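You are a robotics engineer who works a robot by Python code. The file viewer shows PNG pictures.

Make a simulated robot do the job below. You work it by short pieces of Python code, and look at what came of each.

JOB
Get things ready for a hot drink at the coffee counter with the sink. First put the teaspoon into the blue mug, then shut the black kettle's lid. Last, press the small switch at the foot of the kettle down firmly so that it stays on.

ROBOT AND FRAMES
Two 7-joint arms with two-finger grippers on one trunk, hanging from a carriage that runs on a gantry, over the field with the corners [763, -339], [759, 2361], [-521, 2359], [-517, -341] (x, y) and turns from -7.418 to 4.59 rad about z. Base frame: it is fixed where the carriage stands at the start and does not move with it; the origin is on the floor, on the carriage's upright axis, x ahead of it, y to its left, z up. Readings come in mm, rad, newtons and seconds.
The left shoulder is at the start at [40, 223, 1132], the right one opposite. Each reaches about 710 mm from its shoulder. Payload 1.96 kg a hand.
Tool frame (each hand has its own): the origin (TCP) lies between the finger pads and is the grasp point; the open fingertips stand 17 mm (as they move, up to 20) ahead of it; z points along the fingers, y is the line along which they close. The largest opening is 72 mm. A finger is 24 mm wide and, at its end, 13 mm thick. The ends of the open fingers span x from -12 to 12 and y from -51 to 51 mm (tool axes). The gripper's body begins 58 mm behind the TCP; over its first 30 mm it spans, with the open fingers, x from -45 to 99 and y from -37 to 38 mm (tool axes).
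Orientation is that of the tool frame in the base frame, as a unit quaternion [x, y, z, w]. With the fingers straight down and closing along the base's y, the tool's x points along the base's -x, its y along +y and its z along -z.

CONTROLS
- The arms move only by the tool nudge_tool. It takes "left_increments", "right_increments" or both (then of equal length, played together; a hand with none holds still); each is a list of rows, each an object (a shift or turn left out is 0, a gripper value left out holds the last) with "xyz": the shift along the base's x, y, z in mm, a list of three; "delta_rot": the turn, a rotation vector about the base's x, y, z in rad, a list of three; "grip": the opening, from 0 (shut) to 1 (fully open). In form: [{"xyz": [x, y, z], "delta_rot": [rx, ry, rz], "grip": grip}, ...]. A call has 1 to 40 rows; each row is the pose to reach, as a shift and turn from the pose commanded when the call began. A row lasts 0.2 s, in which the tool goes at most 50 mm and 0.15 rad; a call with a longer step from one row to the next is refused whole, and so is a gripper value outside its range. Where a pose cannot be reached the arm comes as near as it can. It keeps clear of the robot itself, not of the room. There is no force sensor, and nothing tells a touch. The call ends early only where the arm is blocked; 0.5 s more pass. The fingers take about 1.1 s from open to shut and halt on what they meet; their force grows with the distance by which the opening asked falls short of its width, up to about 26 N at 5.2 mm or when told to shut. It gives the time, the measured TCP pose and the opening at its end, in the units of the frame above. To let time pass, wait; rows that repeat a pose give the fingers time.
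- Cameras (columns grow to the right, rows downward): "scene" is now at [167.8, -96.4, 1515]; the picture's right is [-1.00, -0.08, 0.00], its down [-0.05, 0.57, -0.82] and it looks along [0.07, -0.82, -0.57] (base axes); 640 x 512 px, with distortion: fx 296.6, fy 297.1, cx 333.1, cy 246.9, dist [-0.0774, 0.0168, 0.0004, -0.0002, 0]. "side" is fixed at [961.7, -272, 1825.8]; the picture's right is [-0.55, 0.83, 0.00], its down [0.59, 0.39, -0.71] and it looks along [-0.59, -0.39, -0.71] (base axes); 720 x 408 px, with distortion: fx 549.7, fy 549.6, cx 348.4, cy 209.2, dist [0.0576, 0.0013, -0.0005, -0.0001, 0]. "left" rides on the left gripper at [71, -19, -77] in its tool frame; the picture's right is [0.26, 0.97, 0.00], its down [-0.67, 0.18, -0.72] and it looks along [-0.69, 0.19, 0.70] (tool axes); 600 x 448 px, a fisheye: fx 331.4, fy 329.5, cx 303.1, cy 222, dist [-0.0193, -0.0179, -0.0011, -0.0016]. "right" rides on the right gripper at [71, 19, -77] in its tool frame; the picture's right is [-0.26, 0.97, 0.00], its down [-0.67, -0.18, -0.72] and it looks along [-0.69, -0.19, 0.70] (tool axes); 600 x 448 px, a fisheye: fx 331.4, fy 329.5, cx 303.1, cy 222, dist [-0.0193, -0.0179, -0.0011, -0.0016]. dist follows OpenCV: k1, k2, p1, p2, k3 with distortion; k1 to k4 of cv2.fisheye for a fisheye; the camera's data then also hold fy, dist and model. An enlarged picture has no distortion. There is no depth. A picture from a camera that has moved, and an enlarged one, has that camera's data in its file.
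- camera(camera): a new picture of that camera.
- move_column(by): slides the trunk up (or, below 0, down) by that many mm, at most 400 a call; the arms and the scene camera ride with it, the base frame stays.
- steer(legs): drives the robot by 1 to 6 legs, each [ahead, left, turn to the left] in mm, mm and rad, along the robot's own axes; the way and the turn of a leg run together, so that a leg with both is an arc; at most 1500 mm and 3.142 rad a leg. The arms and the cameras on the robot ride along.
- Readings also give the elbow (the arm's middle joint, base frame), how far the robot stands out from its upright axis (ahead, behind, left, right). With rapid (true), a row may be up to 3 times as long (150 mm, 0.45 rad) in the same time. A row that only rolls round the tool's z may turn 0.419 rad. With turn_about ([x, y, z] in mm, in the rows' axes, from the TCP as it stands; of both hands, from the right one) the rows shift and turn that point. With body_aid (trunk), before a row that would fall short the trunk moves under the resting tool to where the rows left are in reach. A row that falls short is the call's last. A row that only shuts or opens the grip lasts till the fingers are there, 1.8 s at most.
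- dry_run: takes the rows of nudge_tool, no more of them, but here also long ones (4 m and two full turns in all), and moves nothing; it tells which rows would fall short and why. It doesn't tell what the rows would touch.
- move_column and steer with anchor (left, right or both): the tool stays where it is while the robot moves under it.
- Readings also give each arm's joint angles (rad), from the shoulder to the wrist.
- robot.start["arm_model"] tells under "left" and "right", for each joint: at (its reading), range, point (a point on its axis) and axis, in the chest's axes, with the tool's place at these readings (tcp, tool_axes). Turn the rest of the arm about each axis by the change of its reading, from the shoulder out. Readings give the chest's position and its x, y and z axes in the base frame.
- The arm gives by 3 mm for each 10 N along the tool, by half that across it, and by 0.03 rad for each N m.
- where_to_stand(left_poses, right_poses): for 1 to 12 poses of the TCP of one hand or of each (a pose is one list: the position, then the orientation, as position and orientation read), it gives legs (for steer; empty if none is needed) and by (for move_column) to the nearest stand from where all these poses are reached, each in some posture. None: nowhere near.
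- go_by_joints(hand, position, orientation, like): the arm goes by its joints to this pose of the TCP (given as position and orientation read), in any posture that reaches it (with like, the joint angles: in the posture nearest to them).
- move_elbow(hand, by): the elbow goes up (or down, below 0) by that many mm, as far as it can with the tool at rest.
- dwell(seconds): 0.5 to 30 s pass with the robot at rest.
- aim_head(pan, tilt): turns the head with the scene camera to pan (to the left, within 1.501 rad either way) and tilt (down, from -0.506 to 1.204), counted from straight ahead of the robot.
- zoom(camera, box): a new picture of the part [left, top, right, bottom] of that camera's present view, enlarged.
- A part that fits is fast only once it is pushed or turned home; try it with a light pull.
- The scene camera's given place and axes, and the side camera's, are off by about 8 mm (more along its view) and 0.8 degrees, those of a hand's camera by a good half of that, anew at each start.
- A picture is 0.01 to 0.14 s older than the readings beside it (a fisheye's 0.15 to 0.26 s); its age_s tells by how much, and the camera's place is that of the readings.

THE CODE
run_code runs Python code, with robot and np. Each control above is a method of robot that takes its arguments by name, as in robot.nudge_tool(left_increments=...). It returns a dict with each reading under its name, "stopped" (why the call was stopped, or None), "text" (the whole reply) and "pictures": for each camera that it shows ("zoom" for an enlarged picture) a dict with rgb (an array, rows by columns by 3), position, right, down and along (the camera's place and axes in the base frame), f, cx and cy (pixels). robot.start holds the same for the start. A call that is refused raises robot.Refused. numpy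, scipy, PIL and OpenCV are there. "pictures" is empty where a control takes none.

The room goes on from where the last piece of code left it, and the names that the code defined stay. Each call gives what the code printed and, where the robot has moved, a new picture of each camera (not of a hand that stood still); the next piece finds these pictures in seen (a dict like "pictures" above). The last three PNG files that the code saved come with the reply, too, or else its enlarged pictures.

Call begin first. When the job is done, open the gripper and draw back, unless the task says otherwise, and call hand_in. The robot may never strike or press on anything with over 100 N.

Request:
begin()

```text
The code runs in /workdir/runs/start0.
clock: 0.0
left_position: [309.2, -43.2, 1000.5]
left_orientation: [0.0, 1.0, 0.0, 0.0]
left_gripper_width: 72.0
left_joint angles: [2.231, -0.126, 1.295, 1.655, 1.141, -0.621, 0.255]
left_elbow: [243.7, 162.7, 1283.4]
right_position: [323.5, -401.9, 1000.0]
right_orientation: [0.0, 1.0, 0.0, 0.0]
right_gripper_width: 71.9
right_joint angles: [2.651, 0.058, -0.724, 1.979, -0.372, -0.714, -0.429]
right_elbow: [180.6, -253.7, 1349.2]
trunk travel left (down, up): [-775.0, 65.0]
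robot x, y, heading: [-1.5, -2.4, 0.002]
stands out: [370.0, 94.0, 280.0, 454.0]
chest position: [-0.8, 0.7, 1131.0]
chest axes: [[1.0, 0.0, 0.0], [0.0, 1.0, 0.0], [0.0, 0.0, 1.0]]
head pan, tilt: [-1.491, 0.609]
at 0 s; pictures: scene, right, left, side
```

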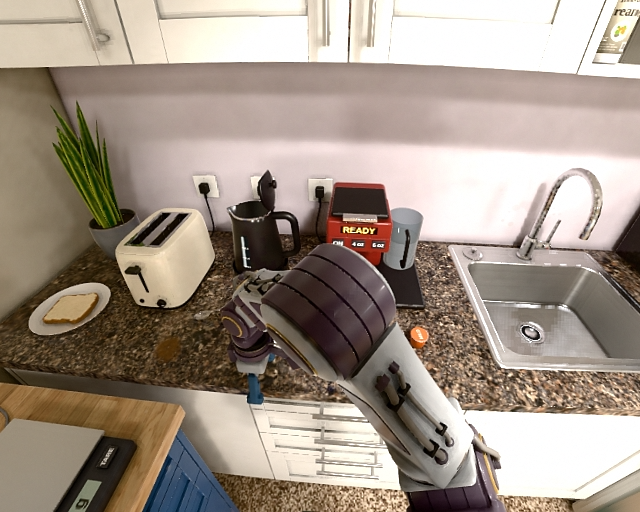

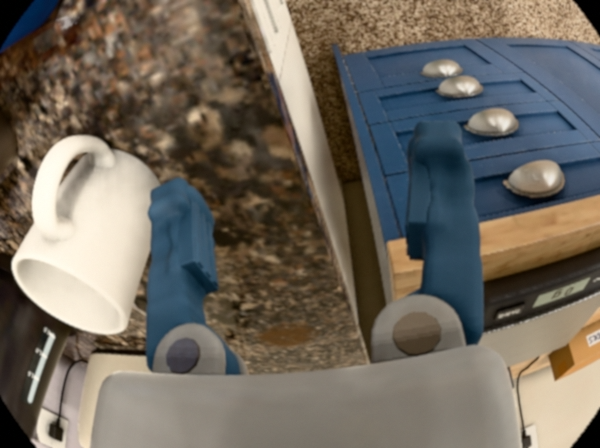

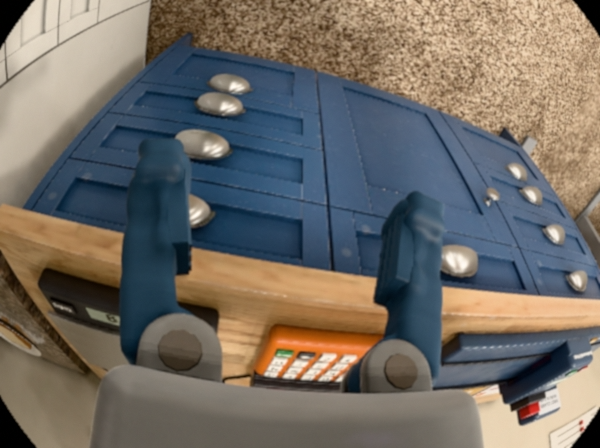

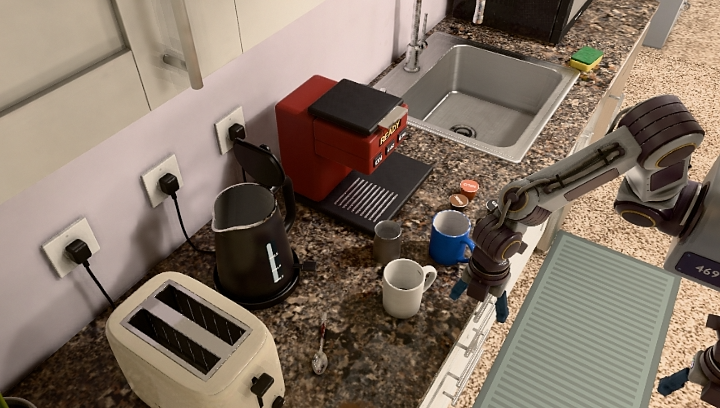

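```python
print(robot.start.keys())
import json
print({k:v for k,v in robot.start.items() if k not in('pictures','text')})
for c,p in robot.start['pictures'].items():
    print(c,{k:v for k,v in p.items() if k!='rgb'})
z1=robot.zoom(camera='side',box=[180,120,360,320])
z2=robot.zoom(camera='side',box=[280,170,520,400])
z3=robot.zoom(camera='scene',box=[170,150,330,330])
```

```text
dict_keys(['stopped', 'text', 'clock', 'left_position', 'left_orientation', 'left_gripper_width', 'left_joint angles', 'left_elbow', 'right_position', 'right_orientation', 'right_gripper_width', 'right_joint angles', 'right_elbow', 'trunk travel left (down, up)', 'robot x, y, heading', 'stands out', 'chest position', 'chest axes', 'head pan, tilt', 'pictures', 'arm_model'])
{'stopped': None, 'clock': 0.0, 'left_position': [309.2, -43.2, 1000.5], 'left_orientation': [0.0, 1.0, 0.0, 0.0], 'left_gripper_width': 72.0, 'left_joint angles': [2.231, -0.126, 1.295, 1.655, 1.141, -0.621, 0.255], 'left_elbow': [243.7, 162.7, 1283.4], 'right_position': [323.5, -401.9, 1000.0], 'right_orientation': [0.0, 1.0, 0.0, 0.0], 'right_gripper_width': 71.9, 'right_joint angles': [2.651, 0.058, -0.724, 1.979, -0.372, -0.714, -0.429], 'right_elbow': [180.6, -253.7, 1349.2], 'trunk travel left (down, up)': [-775.0, 65.0], 'robot x, y, heading': [-1.5, -2.4, 0.002], 'stands out': [370.0, 94.0, 280.0, 454.0], 'chest position': [-0.8, 0.7, 1131.0], 'chest axes': [[1.0, 0.0, 0.0], [0.0, 1.0, 0.0], [0.0, 0.0, 1.0]], 'head pan, tilt': [-1.491, 0.609], 'arm_model': {'left': {'at': [2.23053, -0.12479, 1.29503, 1.6551, 1.14145, -0.62081, 0.25412], 'range': [[-1.15192, 2.96706], [-0.40143, 2.56563], [-2.56563, 2.56563], [0.03491, 2.51327], [-1.46608, 1.46608], [-2.00713, 2.00713], [-3.00197, 3.00197]], 'point': [[40.0, 157.9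, 0.0], [40.0, 222.7, 0.0], [101.3, 212.9, 47.6], [246.3, 163.7, 150.5], [269.4, -33.9, 97.5], [308.5, -44.0, 41.0], [308.5, -44.0, -14.0]], 'axis': [[0.0, -1.0, 0.0], [-0.6129, 0.0, 0.7902], [-0.784, 0.1245, -0.6081], [0.6165, 0.2702, -0.7395], [0.7873, -0.2045, 0.5816], [-0.2513, -0.9679, -0.0002], [0.0, -0.0002, 1.0]], 'slides': [False, False, False, False, False, False, False], 'tcp': [308.5, -44.0, -132.0], 'tool_axes': [[-1.0, -0.0001, 0.0], [-0.0001, 1.0, 0.0002], [0.0, 0.0002, -1.0]]}, 'right': {'at': [2.65116, 0.05672, -0.72361, 1.97868, -0.37193, -0.71471, -0.429], 'range': [[-1.15192, 2.96706], [-0.40143, 2.56563], [-2.56563, 2.56563], [0.03491, 2.51327], [-1.46608, 1.46608], [-2.00713, 2.00713], [-3.00197, 3.00197]], 'point': [[40.0, -157.9, 0.0], [40.0, -222.7, 0.0], [76.8, -227.1, 68.9], [180.4, -255.8, 218.8], [281.9, -383.7, 93.4], [323.3, -402.7, 41.0], [323.3, -402.7, -14.0]], 'axis': [[0.0, -1.0, 0.0], [0.8821, 0.0, -0.471], [0.4702, -0.0567, 0.8807], [0.6041, 0.7482, -0.2744], [-0.6868, 0.3142, -0.6554], [-0.416, -0.9094, -0.0001], [0.0, 0.0001, -1.0]], 'slides': [False, False, False, False, False, False, False], 'tcp': [323.3, -402.7, -132.0], 'tool_axes': [[-1.0, 0.0, 0.0], [0.0, 1.0, 0.0001], [0.0, 0.0001, -1.0]]}}}
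scene {'position': array([ 167.8,  -96.4, 1515. ]), 'right': array([-0.9968, -0.0803,  0.    ]), 'down': array([-0.0459,  0.5701, -0.8203]), 'along': array([ 0.0659, -0.8176, -0.572 ]), 'f': 296.6, 'cx': 333.1, 'cy': 246.9, 'fy': 297.1, 'dist': array([-0.0774,  0.0168,  0.0004, -0.0002,  0.    ]), 'model': 'radial', 'age_s': 0.018}
right {'position': array([ 253.1, -384.6, 1076.9]), 'right': array([ 2.636e-01,  9.647e-01, -5.000e-04]), 'down': array([ 0.6742, -0.1838,  0.7153]), 'along': array([ 0.6899, -0.1889, -0.6988]), 'f': 331.4, 'cx': 303.1, 'cy': 222.0, 'fy': 329.5, 'dist': array([-0.0193, -0.0179, -0.0011, -0.0016]), 'model': 'fisheye', 'age_s': 0.209}
left {'position': array([ 235.7,  -64.8, 1077.1]), 'right': array([-0.2622,  0.9651,  0.002 ]), 'down': array([0.6749, 0.1819, 0.7151]), 'along': array([ 0.6897,  0.1888, -0.699 ]), 'f': 331.4, 'cx': 303.1, 'cy': 222.0, 'fy': 329.5, 'dist': array([-0.0193, -0.0179, -0.0011, -0.0016]), 'model': 'fisheye', 'age_s': 0.188}
side {'position': array([ 961.7, -272. , 1825.8]), 'right': array([-0.5545,  0.8322,  0.    ]), 'down': array([ 0.5869,  0.3911, -0.709 ]), 'along': array([-0.59  , -0.3931, -0.7052]), 'f': 549.7, 'cx': 348.4, 'cy': 209.2, 'fy': 549.6, 'dist': array([ 0.0576,  0.0013, -0.0005, -0.0001,  0.    ]), 'model': 'radial', 'age_s': 0.092}
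at 0 s; pictures: 002_zoom.png, 003_zoom.png, 004_zoom.png
```

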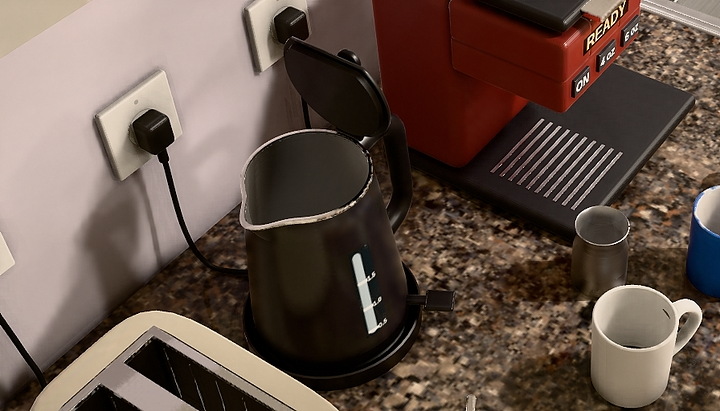

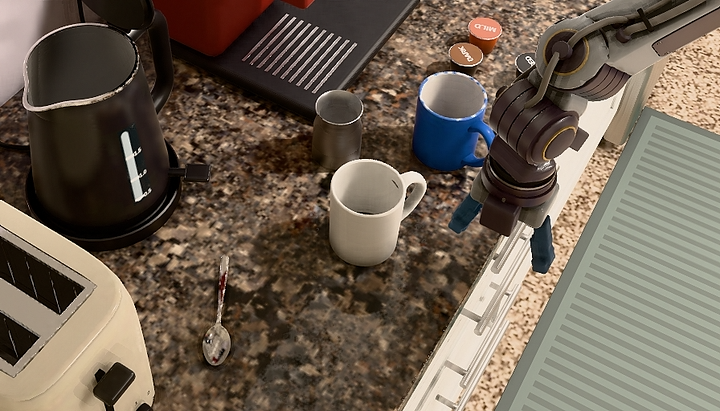

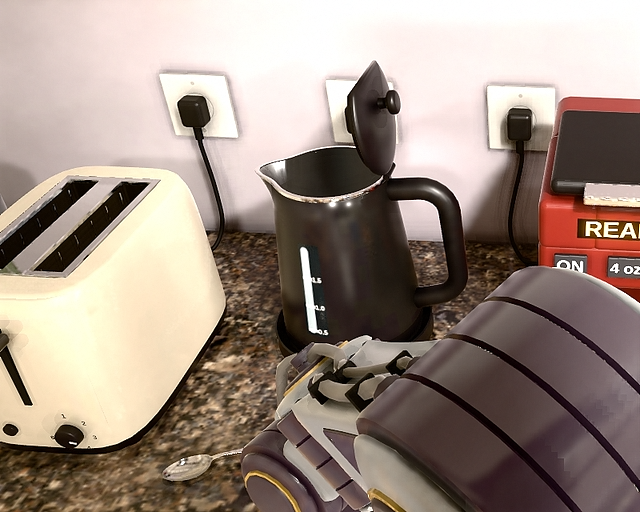

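```python
import cv2
from scipy.spatial.transform import Rotation as R
from PIL import Image, ImageDraw
def ray(p,u,v):
    fx=p['f'];fy=p.get('fy',fx)
    K=np.array([[fx,0,p['cx']],[0,fy,p['cy']],[0,0,1.]])
    d=p.get('dist',None); pt=np.array([[[u,v]]],float)
    if d is None or len(d)==0: x,y=(u-p['cx'])/fx,(v-p['cy'])/fy
    elif p.get('model')=='fisheye': x,y=cv2.fisheye.undistortPoints(pt,K,np.array(d,float))[0,0]
    else: x,y=cv2.undistortPoints(pt,K,np.array(d,float))[0,0]
    r=x*np.array(p['right'])+y*np.array(p['down'])+np.array(p['along'])
    return np.array(p['position'],float), r/np.linalg.norm(r)
def proj(p,X):
    X=np.array(X,float).reshape(-1,3)-np.array(p['position'])
    c=np.stack([X@p['right'],X@p['down'],X@p['along']],1)
    fx=p['f'];fy=p.get('fy',fx)
    K=np.array([[fx,0,p['cx']],[0,fy,p['cy']],[0,0,1.]])
    d=p.get('dist',None)
    if d is None or len(d)==0: return np.stack([fx*c[:,0]/c[:,2]+p['cx'],fy*c[:,1]/c[:,2]+p['cy']],1)
    if p.get('model')=='fisheye': return cv2.fisheye.projectPoints(c.reshape(-1,1,3),np.zeros(3),np.zeros(3),K,np.array(d,float))[0].reshape(-1,2)
    return cv2.projectPoints(c,np.zeros(3),np.zeros(3),K,np.array(d,float))[0].reshape(-1,2)
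def tri(*obs):
    A=np.zeros((3,3));b=np.zeros(3);rs=[]
    for p,u,v in obs:
        o,d=ray(p,u,v);M=np.eye(3)-np.outer(d,d);A+=M;b+=M@o;rs.append((o,M))
    X=np.linalg.solve(A,b)
    return X.round(1),[round(float(np.linalg.norm(M@(X-o))),1) for o,M in rs]
def onz(p,u,v,z):
    o,d=ray(p,u,v);return (o+d*(z-o[2])/d[2]).round(1)
P=lambda z:z['pictures']['zoom']
a,b,c=P(z1),P(z2),P(z3)
print({k:v for k,v in a.items() if k!='rgb'})
print('spoon bowl',tri((b,216,345),(c,188,467)))
print('spout',tri((a,243,226),(c,258,171)))
print('lid tip',tri((a,290,39),(c,375,61)))
print('knob',tri((a,348,58),(c,393,102)))
print('gauge bottom',tri((a,372,332),(c,313,331)))
print('gauge top',tri((a,356,254),(c,304,248)))
S=robot.start['pictures']
print('sink drain',tri((S['side'],463,131),(S['scene'],531,332)))
print('pod mild',tri((b,485,28),(S['scene'],420,334)))
```

```text
{'position': array([ 961.7, -272. , 1825.8]), 'right': array([-0.5545,  0.8322,  0.    ]), 'down': array([ 0.5869,  0.3911, -0.709 ]), 'along': array([-0.59  , -0.3931, -0.7052]), 'f': 1132.5, 'cx': 520.5, 'cy': 183.4, 'age_s': 0.092}
spoon bowl (array([ 561.3, -602.6,  918.8]), [0.7, 0.7])
spout (array([ 541.8, -837.9, 1113.7]), [0.6, 0.6])
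lid tip (array([ 415. , -878.4, 1219.2]), [1.8, 1.8])
knob (array([ 388.4, -837.9, 1195.6]), [0.4, 0.4])
gauge bottom (array([ 484.5, -761. ,  962.2]), [1.2, 1.2])
gauge top (array([ 479.5, -771.4, 1062.5]), [0.6, 0.6])
sink drain (array([-434.3, -758.9,  751.2]), [3.5, 3.5])
pod mild (array([  -3.7, -569.4,  941.4]), [0.3, 0.3])
at 0 s; pictures: none, as the robot has not moved
```

```python
Z=915
sd=S['side']
for n,(u,v) in dict(white_foot=(362,248),blue_foot=(446,155),jug_foot=(337,157),edge1=(400,410),edge2=(490,262),spoon_end=(225,257),spoon_tip=(214,365)).items():
    print(n,onz(b,u,v,Z))
print('kettle base ctr',onz(a,333,318,Z+20))
print('cab bottom corner',tri((sd,150,112),(S['scene'],133,63)))
print('island corner',onz(S['scene'],183,407,900), tri((S['scene'],183,407),(S['right'],388,242)))
ims=[]
for pan,tilt in [(-0.7,0.7),(0,0.7),(0.9,0.6)]:
    r=robot.aim_head(pan=pan,tilt=tilt)
    print(r['pictures'].keys())
    r=robot.camera(camera='scene')
    ims.append(r['pictures']['scene'])
for i,p in enumerate(ims): Image.fromarray(p['rgb']).save(f'look{i}.png')
```

```text
white_foot [ 373.8 -538.6  915. ]
blue_foot [ 201.  -521.4  915. ]
jug_foot [ 276.4 -628.9  915. ]
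edge1 [ 517.7 -413.7  915. ]
edge2 [ 312.2 -412.9  915. ]
spoon_end [ 467.6 -657.8  915. ]
spoon_tip [ 579.2 -592.   915. ]
kettle base ctr [ 478.3 -818.6  935. ]
cab bottom corner (array([ 646.6, -749.3, 1480.8]), [18.6, 18.6])
island corner [ 504.6 -368.   900. ] (array([ 513.2, -372.9,  872.3]), [8.1, 8.1])
dict_keys([])
dict_keys([])
dict_keys([])
at 5 s; pictures: scene, side, look0.png, look1.png, look2.png
```

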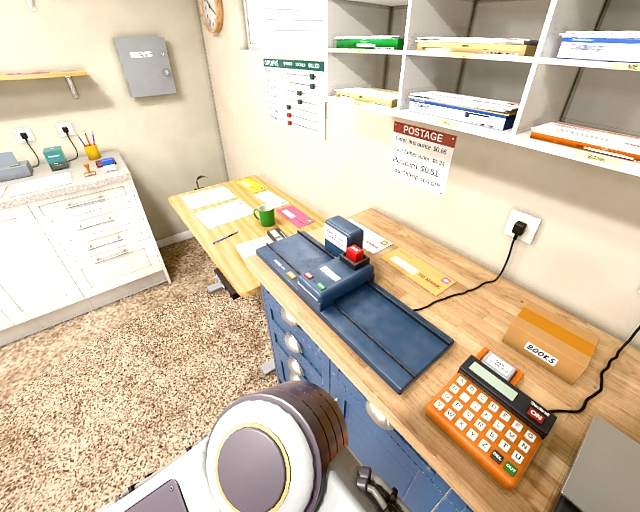

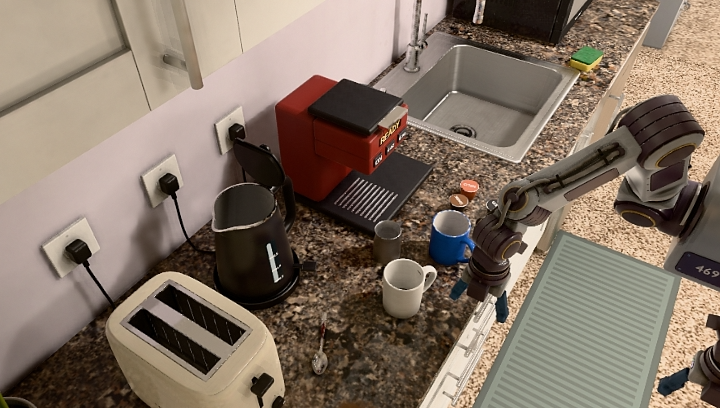

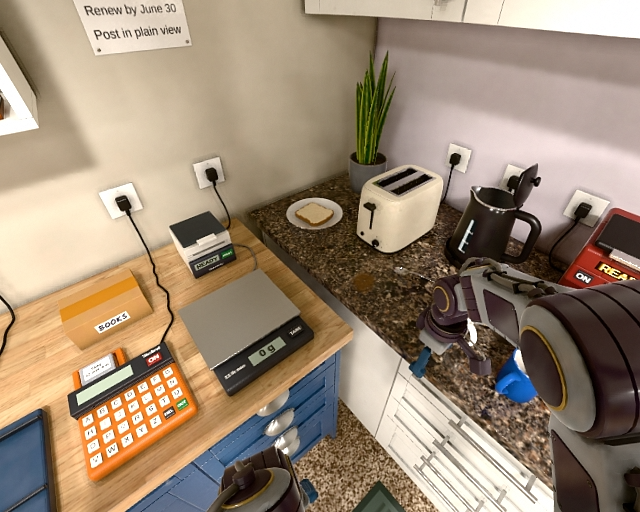

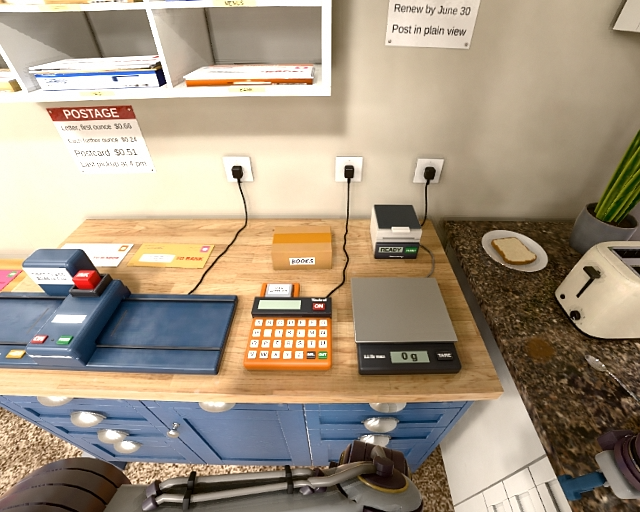

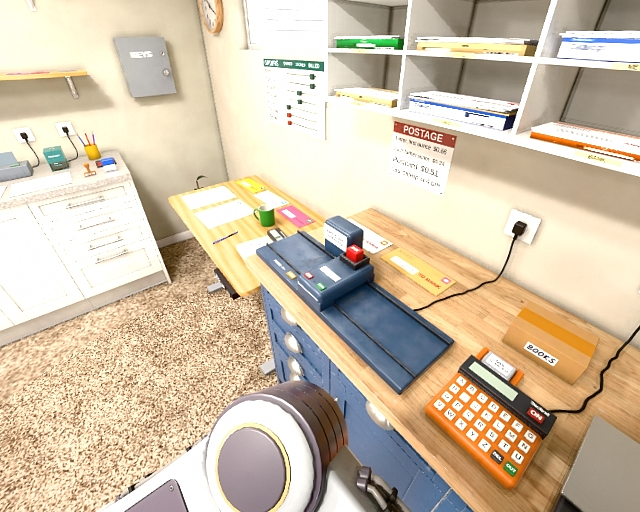

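```python
ST=dict(robot.start)
def upd(r):
    for k,v in r.items():
        if k not in('pictures','text'): ST[k]=v
    return r
def pose(h): return np.array(ST[h+'_position'],float), R.from_quat(ST[h+'_orientation'])
def show(h=None):
    for hh in ([h] if h else ['left','right']):
        p,q=pose(hh);m=q.as_matrix()
        print(hh,p,'x',m[:,0].round(2),'z',m[:,2].round(2),'w',ST[hh+'_gripper_width'],'J',ST[hh+'_joint angles'],'elb',ST[hh+'_elbow'])
    print('base',ST['robot x, y, heading'],'chest',ST['chest position'],'t',ST['clock'],'stopped',ST['stopped'])
def mkrows(h,wps,step=30,astep=0.1,start=None):
    p0,q0=start or pose(h);rows=[];pp,qq=p0,q0
    for w in wps:
        p=np.array(w[0],float) if w[0] is not None else pp
        q=w[1] if len(w)>1 and w[1] is not None else qq
        g=w[2] if len(w)>2 else None
        rv=(q*qq.inv()).as_rotvec()
        n=max(1,int(np.ceil(max(np.linalg.norm(p-pp)/step,np.linalg.norm(rv)/astep)-1e-6)))
        for i in range(1,n+1):
            t=i/n
            row={'xyz':[float(x) for x in pp+(p-pp)*t-p0],'delta_rot':[float(x) for x in (R.from_rotvec(rv*t)*qq*q0.inv()).as_rotvec()]}
            if g is not None: row['grip']=float(g)
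            rows.append(row)
        pp,qq=p,q
    return rows
def go(h,wps,step=30,astep=0.1,**kw):
    rows=mkrows(h,wps,step,astep)
    r=upd(robot.nudge_tool(**{h+'_increments':rows},**kw))
    if r['stopped']: print('STOPPED',r['stopped'])
    return r
def dry(h,wps,step=45,astep=0.14):
    r=robot.dry_run(**{h+'_increments':mkrows(h,wps,step,astep)});print(r['text']);return r
def ori(z,x):
    z=np.array(z,float);z/=np.linalg.norm(z);x=np.array(x,float);x-=z*(x@z);x/=np.linalg.norm(x)
    return R.from_matrix(np.stack([x,np.cross(z,x),z],1))
r=upd(robot.move_column(by=50));print(r['text'])
r=go('right',[([323.5,-402,1130],),([300,-380,1130],)]);show('right')
r=go('left',[([309,-43,1130],),([300,200,1130],)]);show('left')
print(r['text'])
```

```text
clock: 5.8
left_position: [307.7, -43.9, 1049.4]
left_orientation: [0.0, 1.0, 0.0, 0.0]
left_gripper_width: 72.0
left_joint angles: [2.232, -0.124, 1.293, 1.658, 1.138, -0.621, 0.257]
left_elbow: [243.9, 163.5, 1333.3]
right_position: [323.0, -402.3, 1049.0]
right_orientation: [0.0, 1.0, 0.0, 0.0]
right_gripper_width: 71.9
right_joint angles: [2.651, 0.058, -0.723, 1.979, -0.372, -0.714, -0.429]
right_elbow: [179.8, -256.9, 1399.0]
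trunk travel left (down, up): [-825.0, 15.0]
robot x, y, heading: [-1.5, -2.4, 0.002]
stands out: [370.0, 94.0, 280.0, 454.0]
chest position: [-0.3, -0.9, 1182.4]
chest axes: [[1.0, 0.0, 0.0], [0.0, 1.0, 0.0], [0.0, 0.0, 1.0]]
head pan, tilt: [0.899, 0.6]
right [ 301.7 -379.8 1131.3] x [-1.  0. -0.] z [ 0. -0. -1.] w 71.9 J [2.866, -0.113, -0.798, 2.025, -0.478, -0.942, -0.368] elb [129.6, -212.8, 1428.0]
base [-1.5, -2.4, 0.002] chest [0.3, -0.1, 1183.1] t 7.3 stopped None
left [ 298.4  199.7 1129.8] x [-1.  0. -0.] z [-0. -0. -1.] w 72.0 J [2.693, 0.675, 1.0, 2.162, 1.286, -0.799, -0.22] elb [149.0, 367.8, 1369.6]
base [-1.5, -2.4, 0.002] chest [0.5, 0.2, 1181.2] t 10.3 stopped None
clock: 10.3
left_position: [298.4, 199.7, 1129.8]
left_orientation: [0.001, 1.0, -0.002, 0.0]
left_gripper_width: 72.0
left_joint angles: [2.693, 0.675, 1.0, 2.162, 1.286, -0.799, -0.22]
left_elbow: [149.0, 367.8, 1369.6]
right_position: [302.0, -379.5, 1131.4]
right_orientation: [0.0, 1.0, 0.0, 0.0]
right_gripper_width: 71.9
right_joint angles: [2.869, -0.112, -0.796, 2.021, -0.48, -0.949, -0.365]
right_elbow: [128.7, -213.1, 1429.1]
left joints allow a turn about the tool's z of: [2.793, -3.142]
trunk travel left (down, up): [-825.0, 15.0]
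robot x, y, heading: [-1.5, -2.4, 0.002]
stands out: [347.0, 94.0, 438.0, 431.0]
chest position: [0.5, 0.2, 1181.2]
chest axes: [[1.0, 0.0, 0.0], [0.0, 1.0, 0.0], [0.0, 0.0, 1.0]]
head pan, tilt: [0.899, 0.6]
at 10 s; pictures: scene, right, left, side
```

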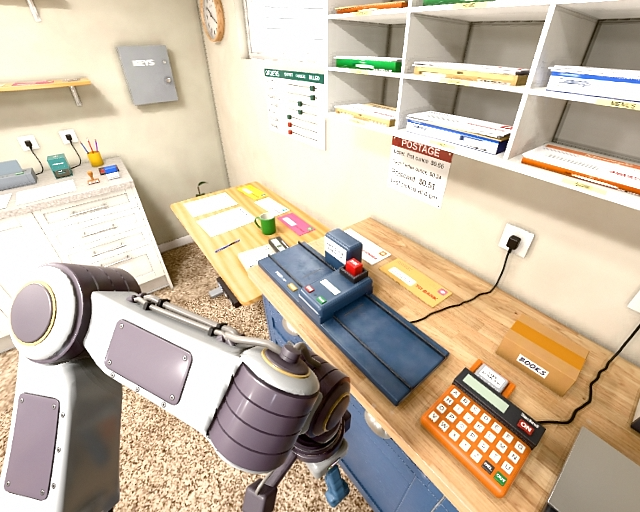

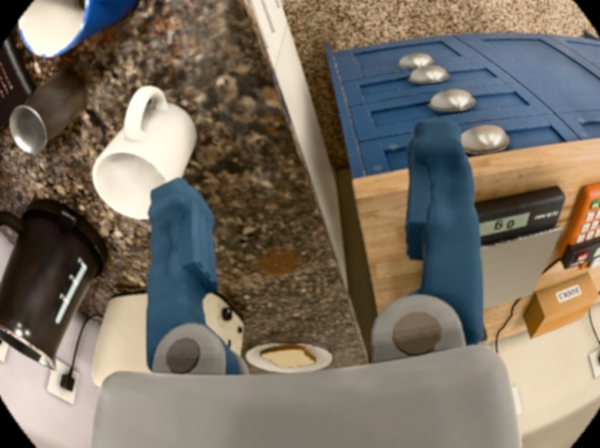

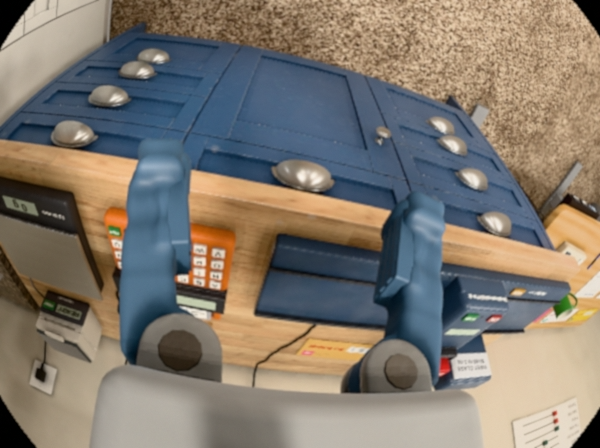

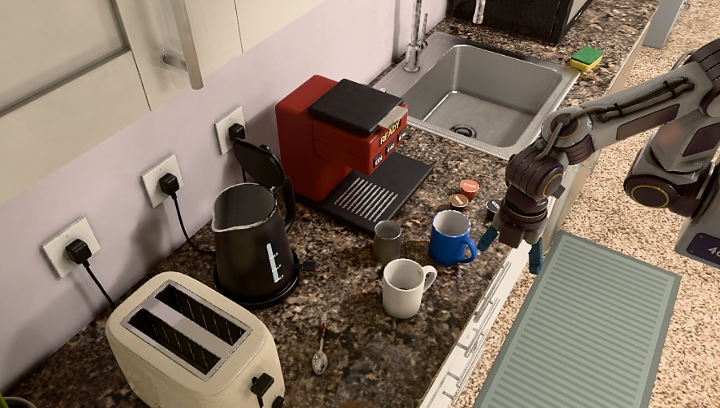

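```python
r=upd(robot.aim_head(pan=0.0,tilt=0.85))
r=upd(robot.steer(legs=[[0,0,-1.572]]));show()
r=upd(robot.steer(legs=[[130,230,0]]));show();print(r['text'])
```

```text
left [ 200.3 -298.  1130.3] x [-0.  1.  0.] z [ 0.  0. -1.] w 72.0 J [2.691, 0.674, 1.0, 2.162, 1.288, -0.799, -0.22] elb [368.7, -146.4, 1370.5]
right [-378.8 -301.7 1131.8] x [-0.  1. -0.] z [ 0. -0. -1.] w 71.9 J [2.869, -0.112, -0.796, 2.021, -0.48, -0.949, -0.365] elb [-213.2, -131.7, 1430.3]
base [2.4, 3.8, -1.57] chest [0.5, 0.2, 1181.2] t 16.0 stopped None
left [ 433.2 -425.4 1129.8] x [-0.01  1.   -0.  ] z [ 0. -0. -1.] w 72.0 J [2.691, 0.674, 1.0, 2.162, 1.288, -0.799, -0.218] elb [599.7, -274.1, 1371.5]
right [-145.8 -429.7 1131.4] x [-0.01  1.    0.  ] z [ 0.  0. -1.] w 71.9 J [2.868, -0.112, -0.796, 2.021, -0.478, -0.949, -0.365] elb [19.2, -258.9, 1429.4]
base [233.8, -127.0, -1.566] chest [231.6, -128.1, 1181.3] t 18.0 stopped None
clock: 18.0
left_position: [433.2, -425.4, 1129.8]
left_orientation: [0.704, 0.71, -0.001, 0.001]
left_gripper_width: 72.0
left_joint angles: [2.691, 0.674, 1.0, 2.162, 1.288, -0.799, -0.218]
left_elbow: [599.7, -274.1, 1371.5]
right_position: [-145.8, -429.7, 1131.4]
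right_orientation: [0.705, 0.709, 0.0, 0.0]
right_gripper_width: 71.9
right_joint angles: [2.868, -0.112, -0.796, 2.021, -0.478, -0.949, -0.365]
right_elbow: [19.2, -258.9, 1429.4]
trunk travel left (down, up): [-824.0, 16.0]
robot x, y, heading: [233.8, -127.0, -1.566]
stands out: [347.0, 94.0, 437.0, 431.0]
chest position: [231.6, -128.1, 1181.3]
chest axes: [[0.0064, -1.0, 0.0], [1.0, 0.0064, 0.0], [0.0, 0.0, 1.0]]
head pan, tilt: [-0.002, 0.848]
at 18 s; pictures: scene, right, left, side
```

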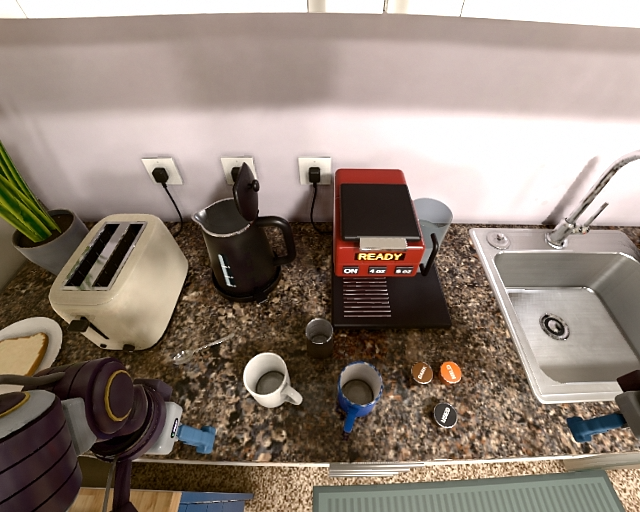

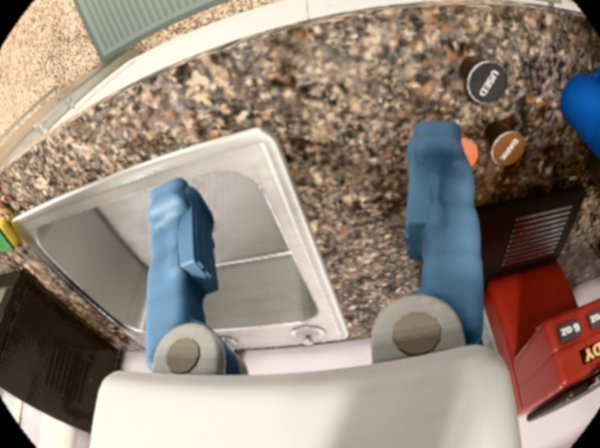

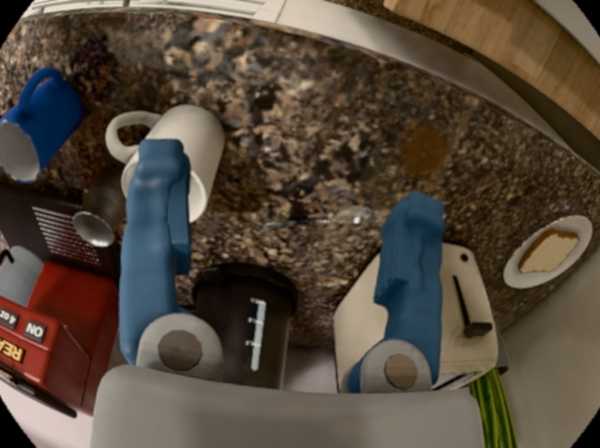

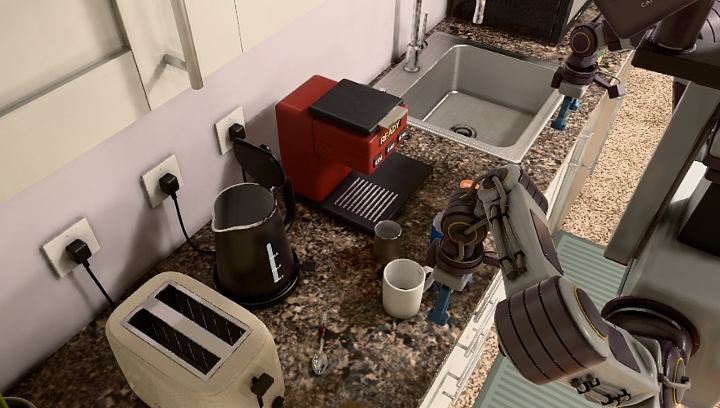

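```python
s1=seen['scene'];l1=seen['left']
d1=P(robot.zoom(camera='scene',box=[160,310,260,390]))
d2=P(robot.zoom(camera='scene',box=[230,300,410,444]))
d3=P(robot.zoom(camera='scene',box=[160,150,360,310]))
print(s1['position'])
```

```text
[ 233.2 -372.4 1542.4]
at 18 s; pictures: 020_zoom.png, 021_zoom.png, 022_zoom.png
```

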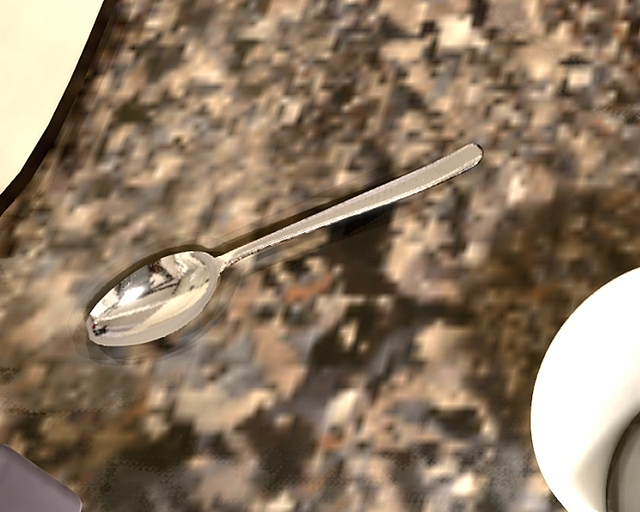

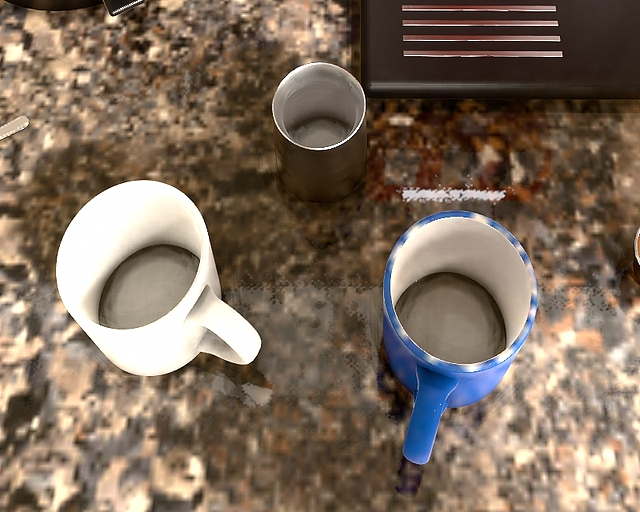

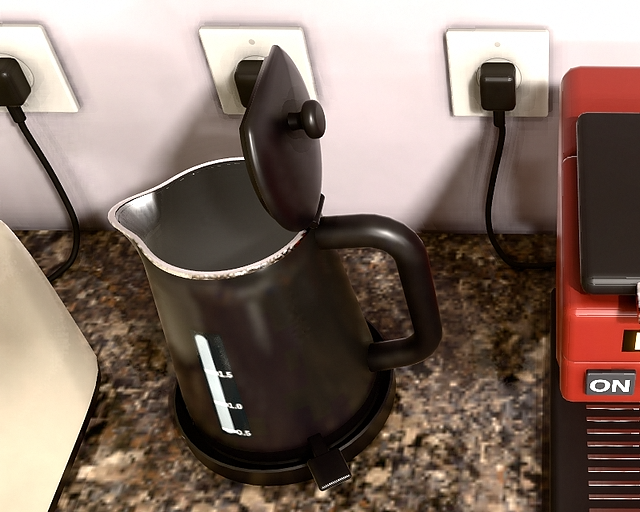

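```python
e1=P(robot.zoom(camera='side',box=[260,305,390,379]))
e2=P(robot.zoom(camera='side',box=[240,235,360,303]))
e3=P(robot.zoom(camera='left',box=[250,170,390,275]))
```

```text
at 18 s; pictures: 023_zoom.png, 024_zoom.png, 025_zoom.png
```

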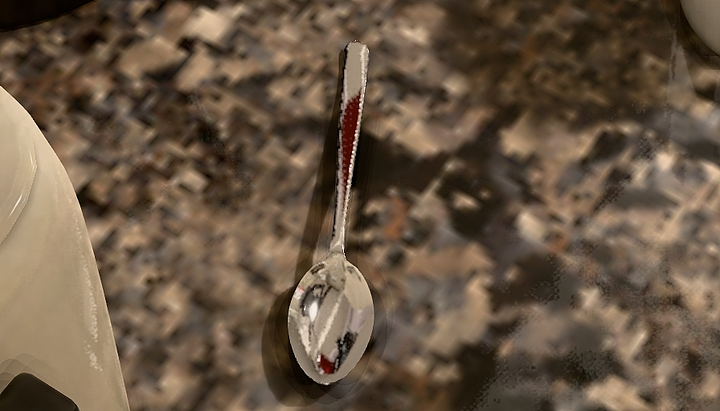

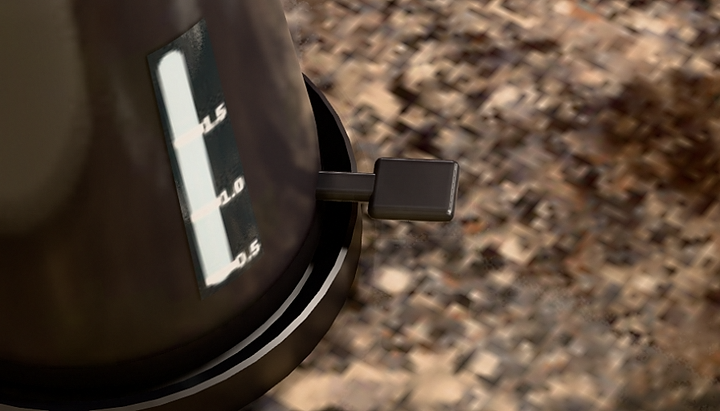

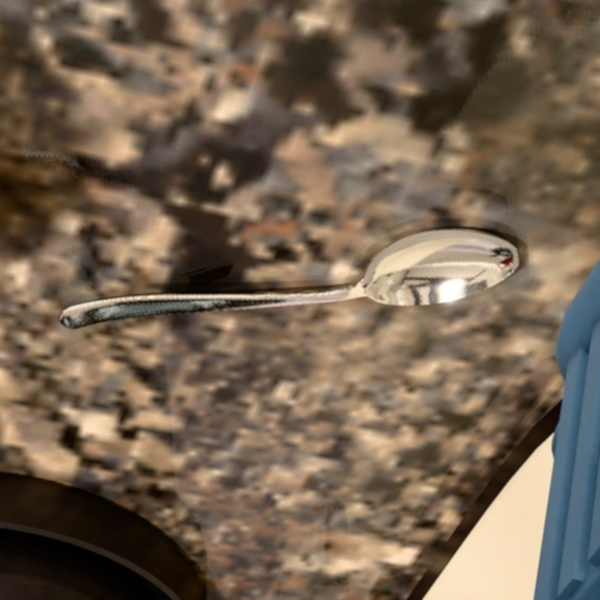

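```python
print('end',tri((d1,482,150),(e1,356,42),(e3,61,320)),tri((d1,482,150),(e1,356,42)))
print('neck',tri((d1,219,265),(e1,337,253),(e3,362,290)),tri((d1,219,265),(e1,337,253)))
print('tip',tri((d1,88,331),(e1,326,384),(e3,527,256)),tri((d1,88,331),(e1,326,384)))
print('switch outer corners',tri((d3,322,489),(e2,453,213)),tri((d3,350,475),(e2,459,162)))
print('switch inner corners',tri((d3,307,461),(e2,372,208)),tri((d3,336,448),(e2,378,158)))
print('spout',tri((a,243,226),(d3,109,215)))
print('knob',tri((a,348,58),(d3,313,119),(c,393,102)))
print('blue rim ctr',tri((d2,461,292),(b,452,96)))
print('white rim ctr',tri((d2,134,258),(b,366,187)))
print('jug rim ctr',tri((d2,319,106),(b,339,107)))
print('gauge top',tri((a,356,254),(d3,199,336)))
```

```text
end (array([ 456. , -665.1,  908.8]), [4.3, 6.0, 9.7]) (array([ 460.9, -663.9,  906.2]), [0.7, 0.7])
neck (array([ 536. , -617.3,  919.2]), [4.0, 4.8, 8.2]) (array([ 539.9, -615. ,  918.4]), [0.7, 0.7])
tip (array([ 576.7, -594.2,  916.1]), [2.4, 4.7, 6.5]) (array([ 579.3, -592. ,  915.1]), [1.5, 1.5])
switch outer corners (array([ 407.7, -722.4,  943.4]), [0.8, 0.8]) (array([ 388.7, -733.8,  943.9]), [0.9, 0.9])
switch inner corners (array([ 422.6, -745.3,  945.5]), [0.6, 0.6]) (array([ 403. , -757.8,  944.1]), [0.7, 0.7])
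spout (array([ 541.3, -838.1, 1112.8]), [1.0, 1.0])
knob (array([ 387.2, -838.4, 1194.2]), [0.8, 2.2, 1.8])
blue rim ctr (array([ 185.4, -531.8,  997. ]), [1.3, 1.3])
white rim ctr (array([ 356.3, -548.5,  995.9]), [1.6, 1.6])
jug rim ctr (array([ 262.6, -638.1,  984.7]), [0.4, 0.4])
gauge top (array([ 478.1, -772.9, 1059.8]), [0.4, 0.4])
at 18 s; pictures: none, as the robot has not moved
```

```python
bdir=np.array([0.855,0.518,0]);bdir/=np.linalg.norm(bdir);Zu=np.array([0,0,1.])
qg=ori(-Zu,-bdir)
def qdip(phi,bd=None):
    bd=bdir if bd is None else bd
    return ori(-np.sin(phi)*bd-np.cos(phi)*Zu, -(np.cos(phi)*bd-np.sin(phi)*Zu))
dry('left',[([480,-560,1130],qg),([480,-650,1060],qg),([480,-650,925],qg)],step=100,astep=0.4)
dry('left',[([480,-560,1130],qg),([300,-540,1150],qdip(0.7)),([180,-537,1150],qdip(1.3)),([180,-537,1030],qdip(1.3))],step=100,astep=0.4)
```

```text
every row is in reach
every row is in reach
at 18 s; pictures: scene, side
```

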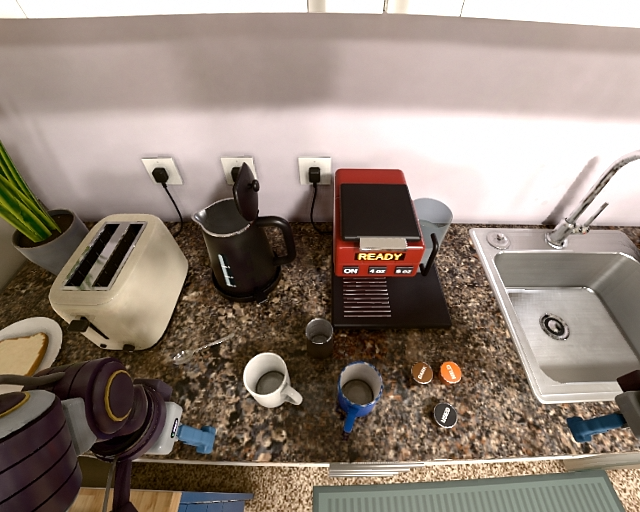

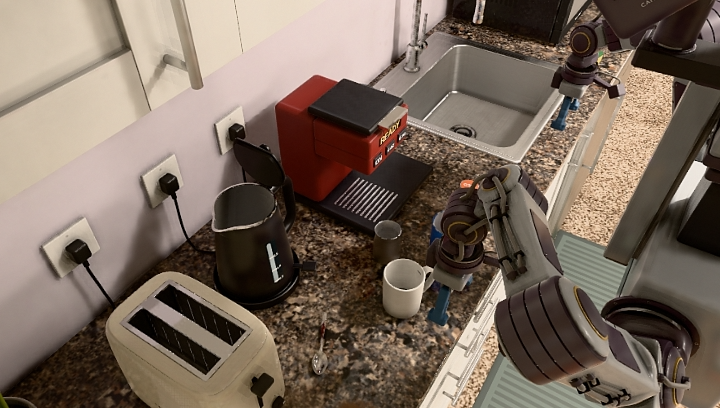

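```python
r=go('left',[([480,-540,1120],qg)],astep=0.12);show('left')
r=go('left',[([480,-650,1040],qg)]);show('left')
r=go('left',[(None,None,0.0)]);show('left')
f1=robot.camera(camera='left')['pictures']['left']
f1z=P(robot.zoom(camera='left',box=[200,60,420,280]))
print(proj(f1,[[460,-664,906],[579,-592,915]]))
```

```text
left [ 481.7 -538.7 1122.1] x [-0.86 -0.51  0.  ] z [-0.  0. -1.] w 72.0 J [2.517, 0.449, 0.696, 1.562, 1.246, -0.827, 1.403] elb [553.8, -325.0, 1364.4]
base [234.2, -127.3, -1.566] chest [232.0, -128.3, 1181.4] t 22.0 stopped None
left [ 479.4 -650.4 1040.2] x [-0.85 -0.52  0.01] z [-0.01 -0.   -1.  ] w 72.0 J [2.046, 0.112, 0.443, 0.826, 1.002, -1.044, 1.295] elb [475.5, -409.6, 1282.5]
base [234.2, -127.2, -1.566] chest [232.0, -128.3, 1181.4] t 23.6 stopped None
left [ 479.  -650.8 1039.9] x [-0.85 -0.52  0.  ] z [ 0. -0. -1.] w 0.0 J [2.044, 0.108, 0.443, 0.826, 1.004, -1.04, 1.297] elb [471.8, -411.2, 1279.4]
base [234.2, -127.3, -1.566] chest [232.0, -128.4, 1181.4] t 25.0 stopped None
[[310.07323233  39.37060948]
 [263.41734189 204.84638577]]
at 25 s; pictures: scene, left, side, 033_zoom.png
```

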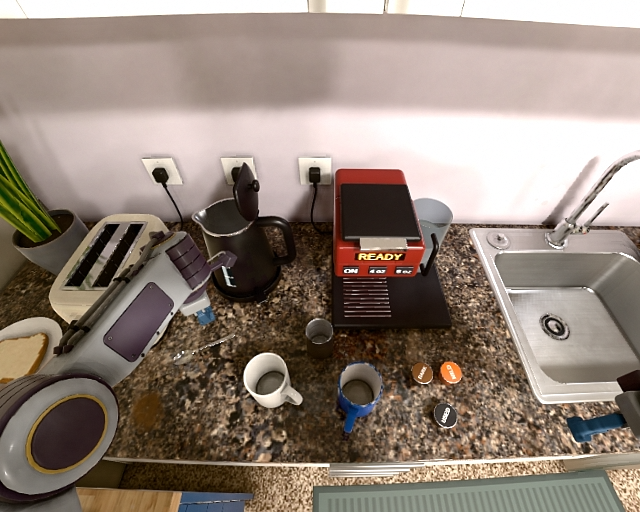

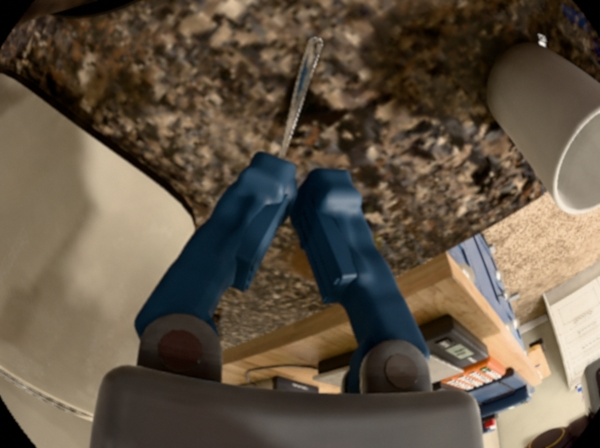

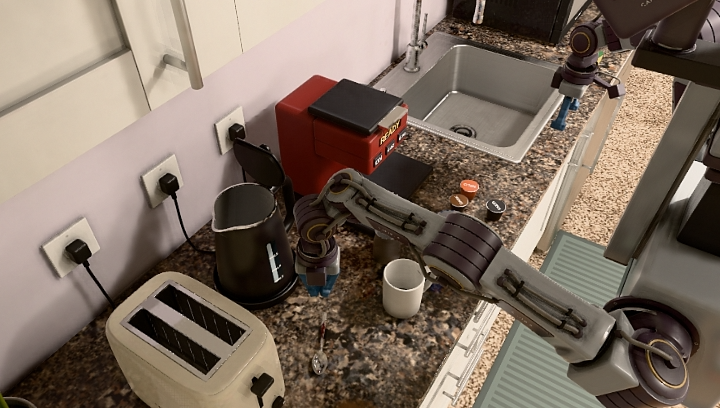

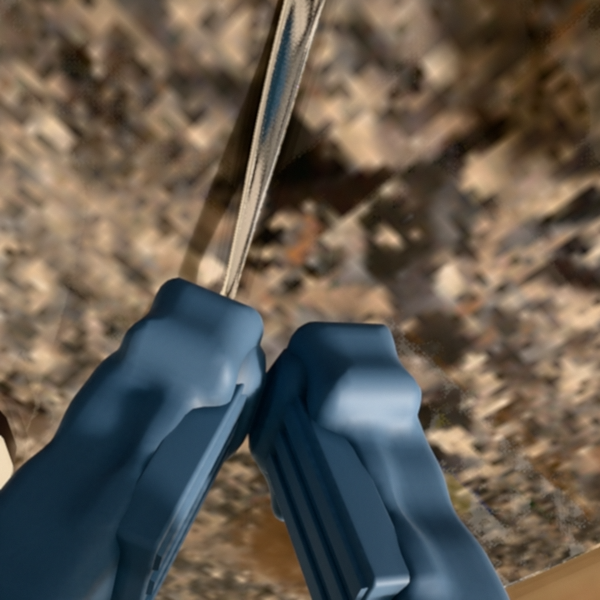

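```python
g1=P(robot.zoom(camera='side',box=[265,255,385,323]))
p,q=pose('left')
print(proj(g1,[p,p+q.apply([0,0,20]),p+q.apply([12,0,20]),p+q.apply([-12,0,20])]))
print(proj(f1z,[p,p+q.apply([0,0,20]),p+q.apply([12,0,20]),p+q.apply([-12,0,20])]))
r=go('left',[(None,None,0.45)]);show('left')
g2=P(robot.zoom(camera='left',box=[170,10,410,250]))
g3=P(robot.zoom(camera='side',box=[265,255,385,323]))
```

```text
[[340.99615909 147.42246961]
 [342.98756064 188.18686786]
 [345.84208275 156.63446535]
 [340.08424307 220.27862991]]
[[273.21386893 426.83986144]
 [273.81980375 335.62182455]
 [295.69123218 269.94490112]
 [254.78071184 392.79362679]]
left [ 479.  -650.8 1039.9] x [-0.85 -0.52  0.  ] z [ 0. -0. -1.] w 32.0 J [2.044, 0.108, 0.443, 0.826, 1.004, -1.04, 1.297] elb [471.8, -411.2, 1279.4]
base [234.2, -127.3, -1.566] chest [232.0, -128.4, 1181.4] t 26.0 stopped None
at 26 s; pictures: scene, left, side, 035_zoom.png, 037_zoom.png, 038_zoom.png
```

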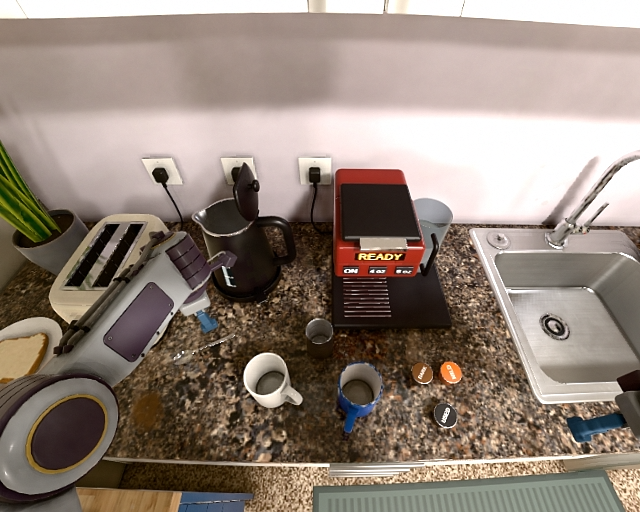

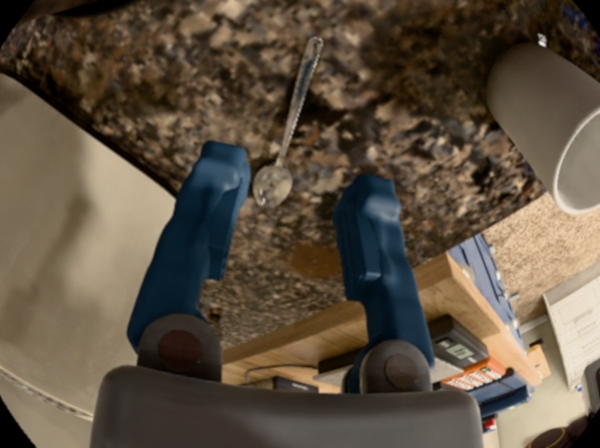

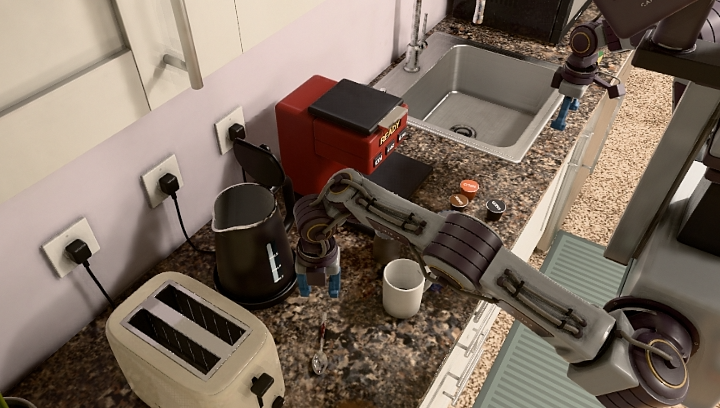

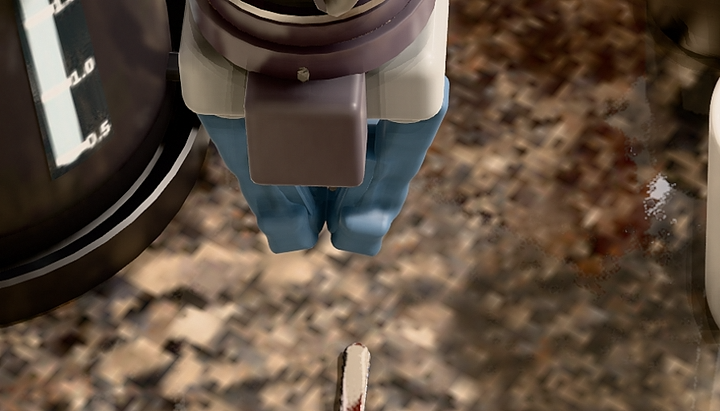

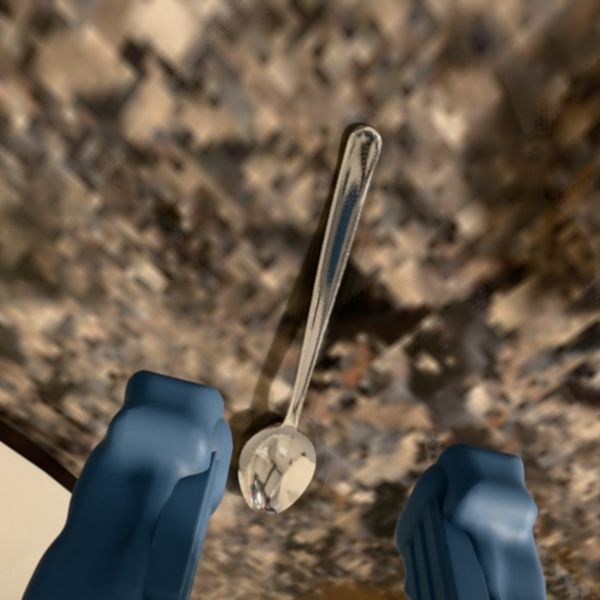

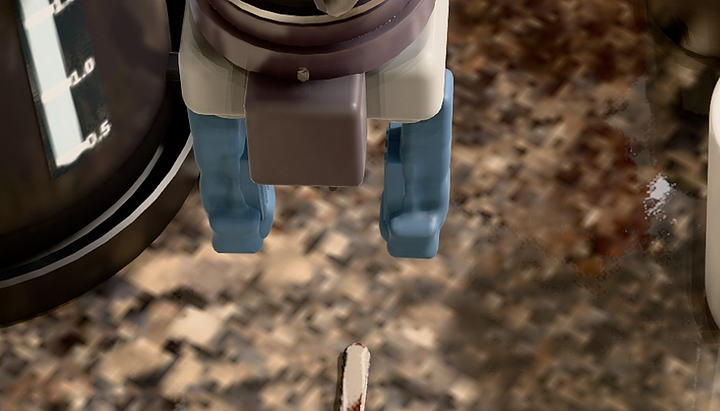

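```python
ndir=np.cross(Zu,bdir)
def zoomat(cam,X,half=60,pic=None):
    pic=pic or robot.camera(camera=cam)['pictures'][cam]
    u,v=proj(pic,X)[0];H,W=pic['rgb'].shape[:2]
    u=min(max(u,half),W-half);v=min(max(v,half),H-half)
    return P(robot.zoom(camera=cam,box=[int(u-half),int(v-half),int(u+half),int(v+half)]))
print(tri((g2,366,126),(e3,61,320)),tri((g2,290,427),(e3,362,290)),tri((g2,266,513),(e3,527,256)))
c0=np.array([480,-650,0.])
r=go('left',[(c0+ndir*35-bdir*15+[0,0,985],qg,1.0)]);robot.dwell(seconds=0.6);show('left')
h1=zoomat('left',[505,-637,910],125)
r=go('left',[(c0-ndir*15-bdir*15+[0,0,975],qg,1.0)]);robot.dwell(seconds=0.6);show('left')
h2=zoomat('left',[505,-637,910],125)
```

```text
(array([ 450.9, -664.5,  915.9]), [4.0, 4.0]) (array([ 529.8, -617. ,  927.8]), [3.0, 3.0]) (array([ 570. , -593.4,  925. ]), [1.6, 1.6])
left [ 450.1 -626.3  983.4] x [-0.85 -0.52 -0.  ] z [ 0.   -0.01 -1.  ] w 72.1 J [2.004, 0.222, 0.677, 1.096, 1.023, -0.717, 1.429] elb [496.1, -410.5, 1270.4]
base [234.2, -127.3, -1.566] chest [232.0, -128.4, 1181.4] t 27.1 stopped None
left [ 475.  -669.3  974.3] x [-0.86 -0.51 -0.  ] z [-0.    0.01 -1.  ] w 72.1 J [1.808, 0.038, 0.365, 0.586, 0.867, -1.091, 1.354] elb [456.5, -426.2, 1218.1]
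base [234.2, -127.2, -1.566] chest [232.0, -128.3, 1181.4] t 28.7 stopped None
at 29 s; pictures: scene, left, side, 043_zoom.png, 047_zoom.png
```

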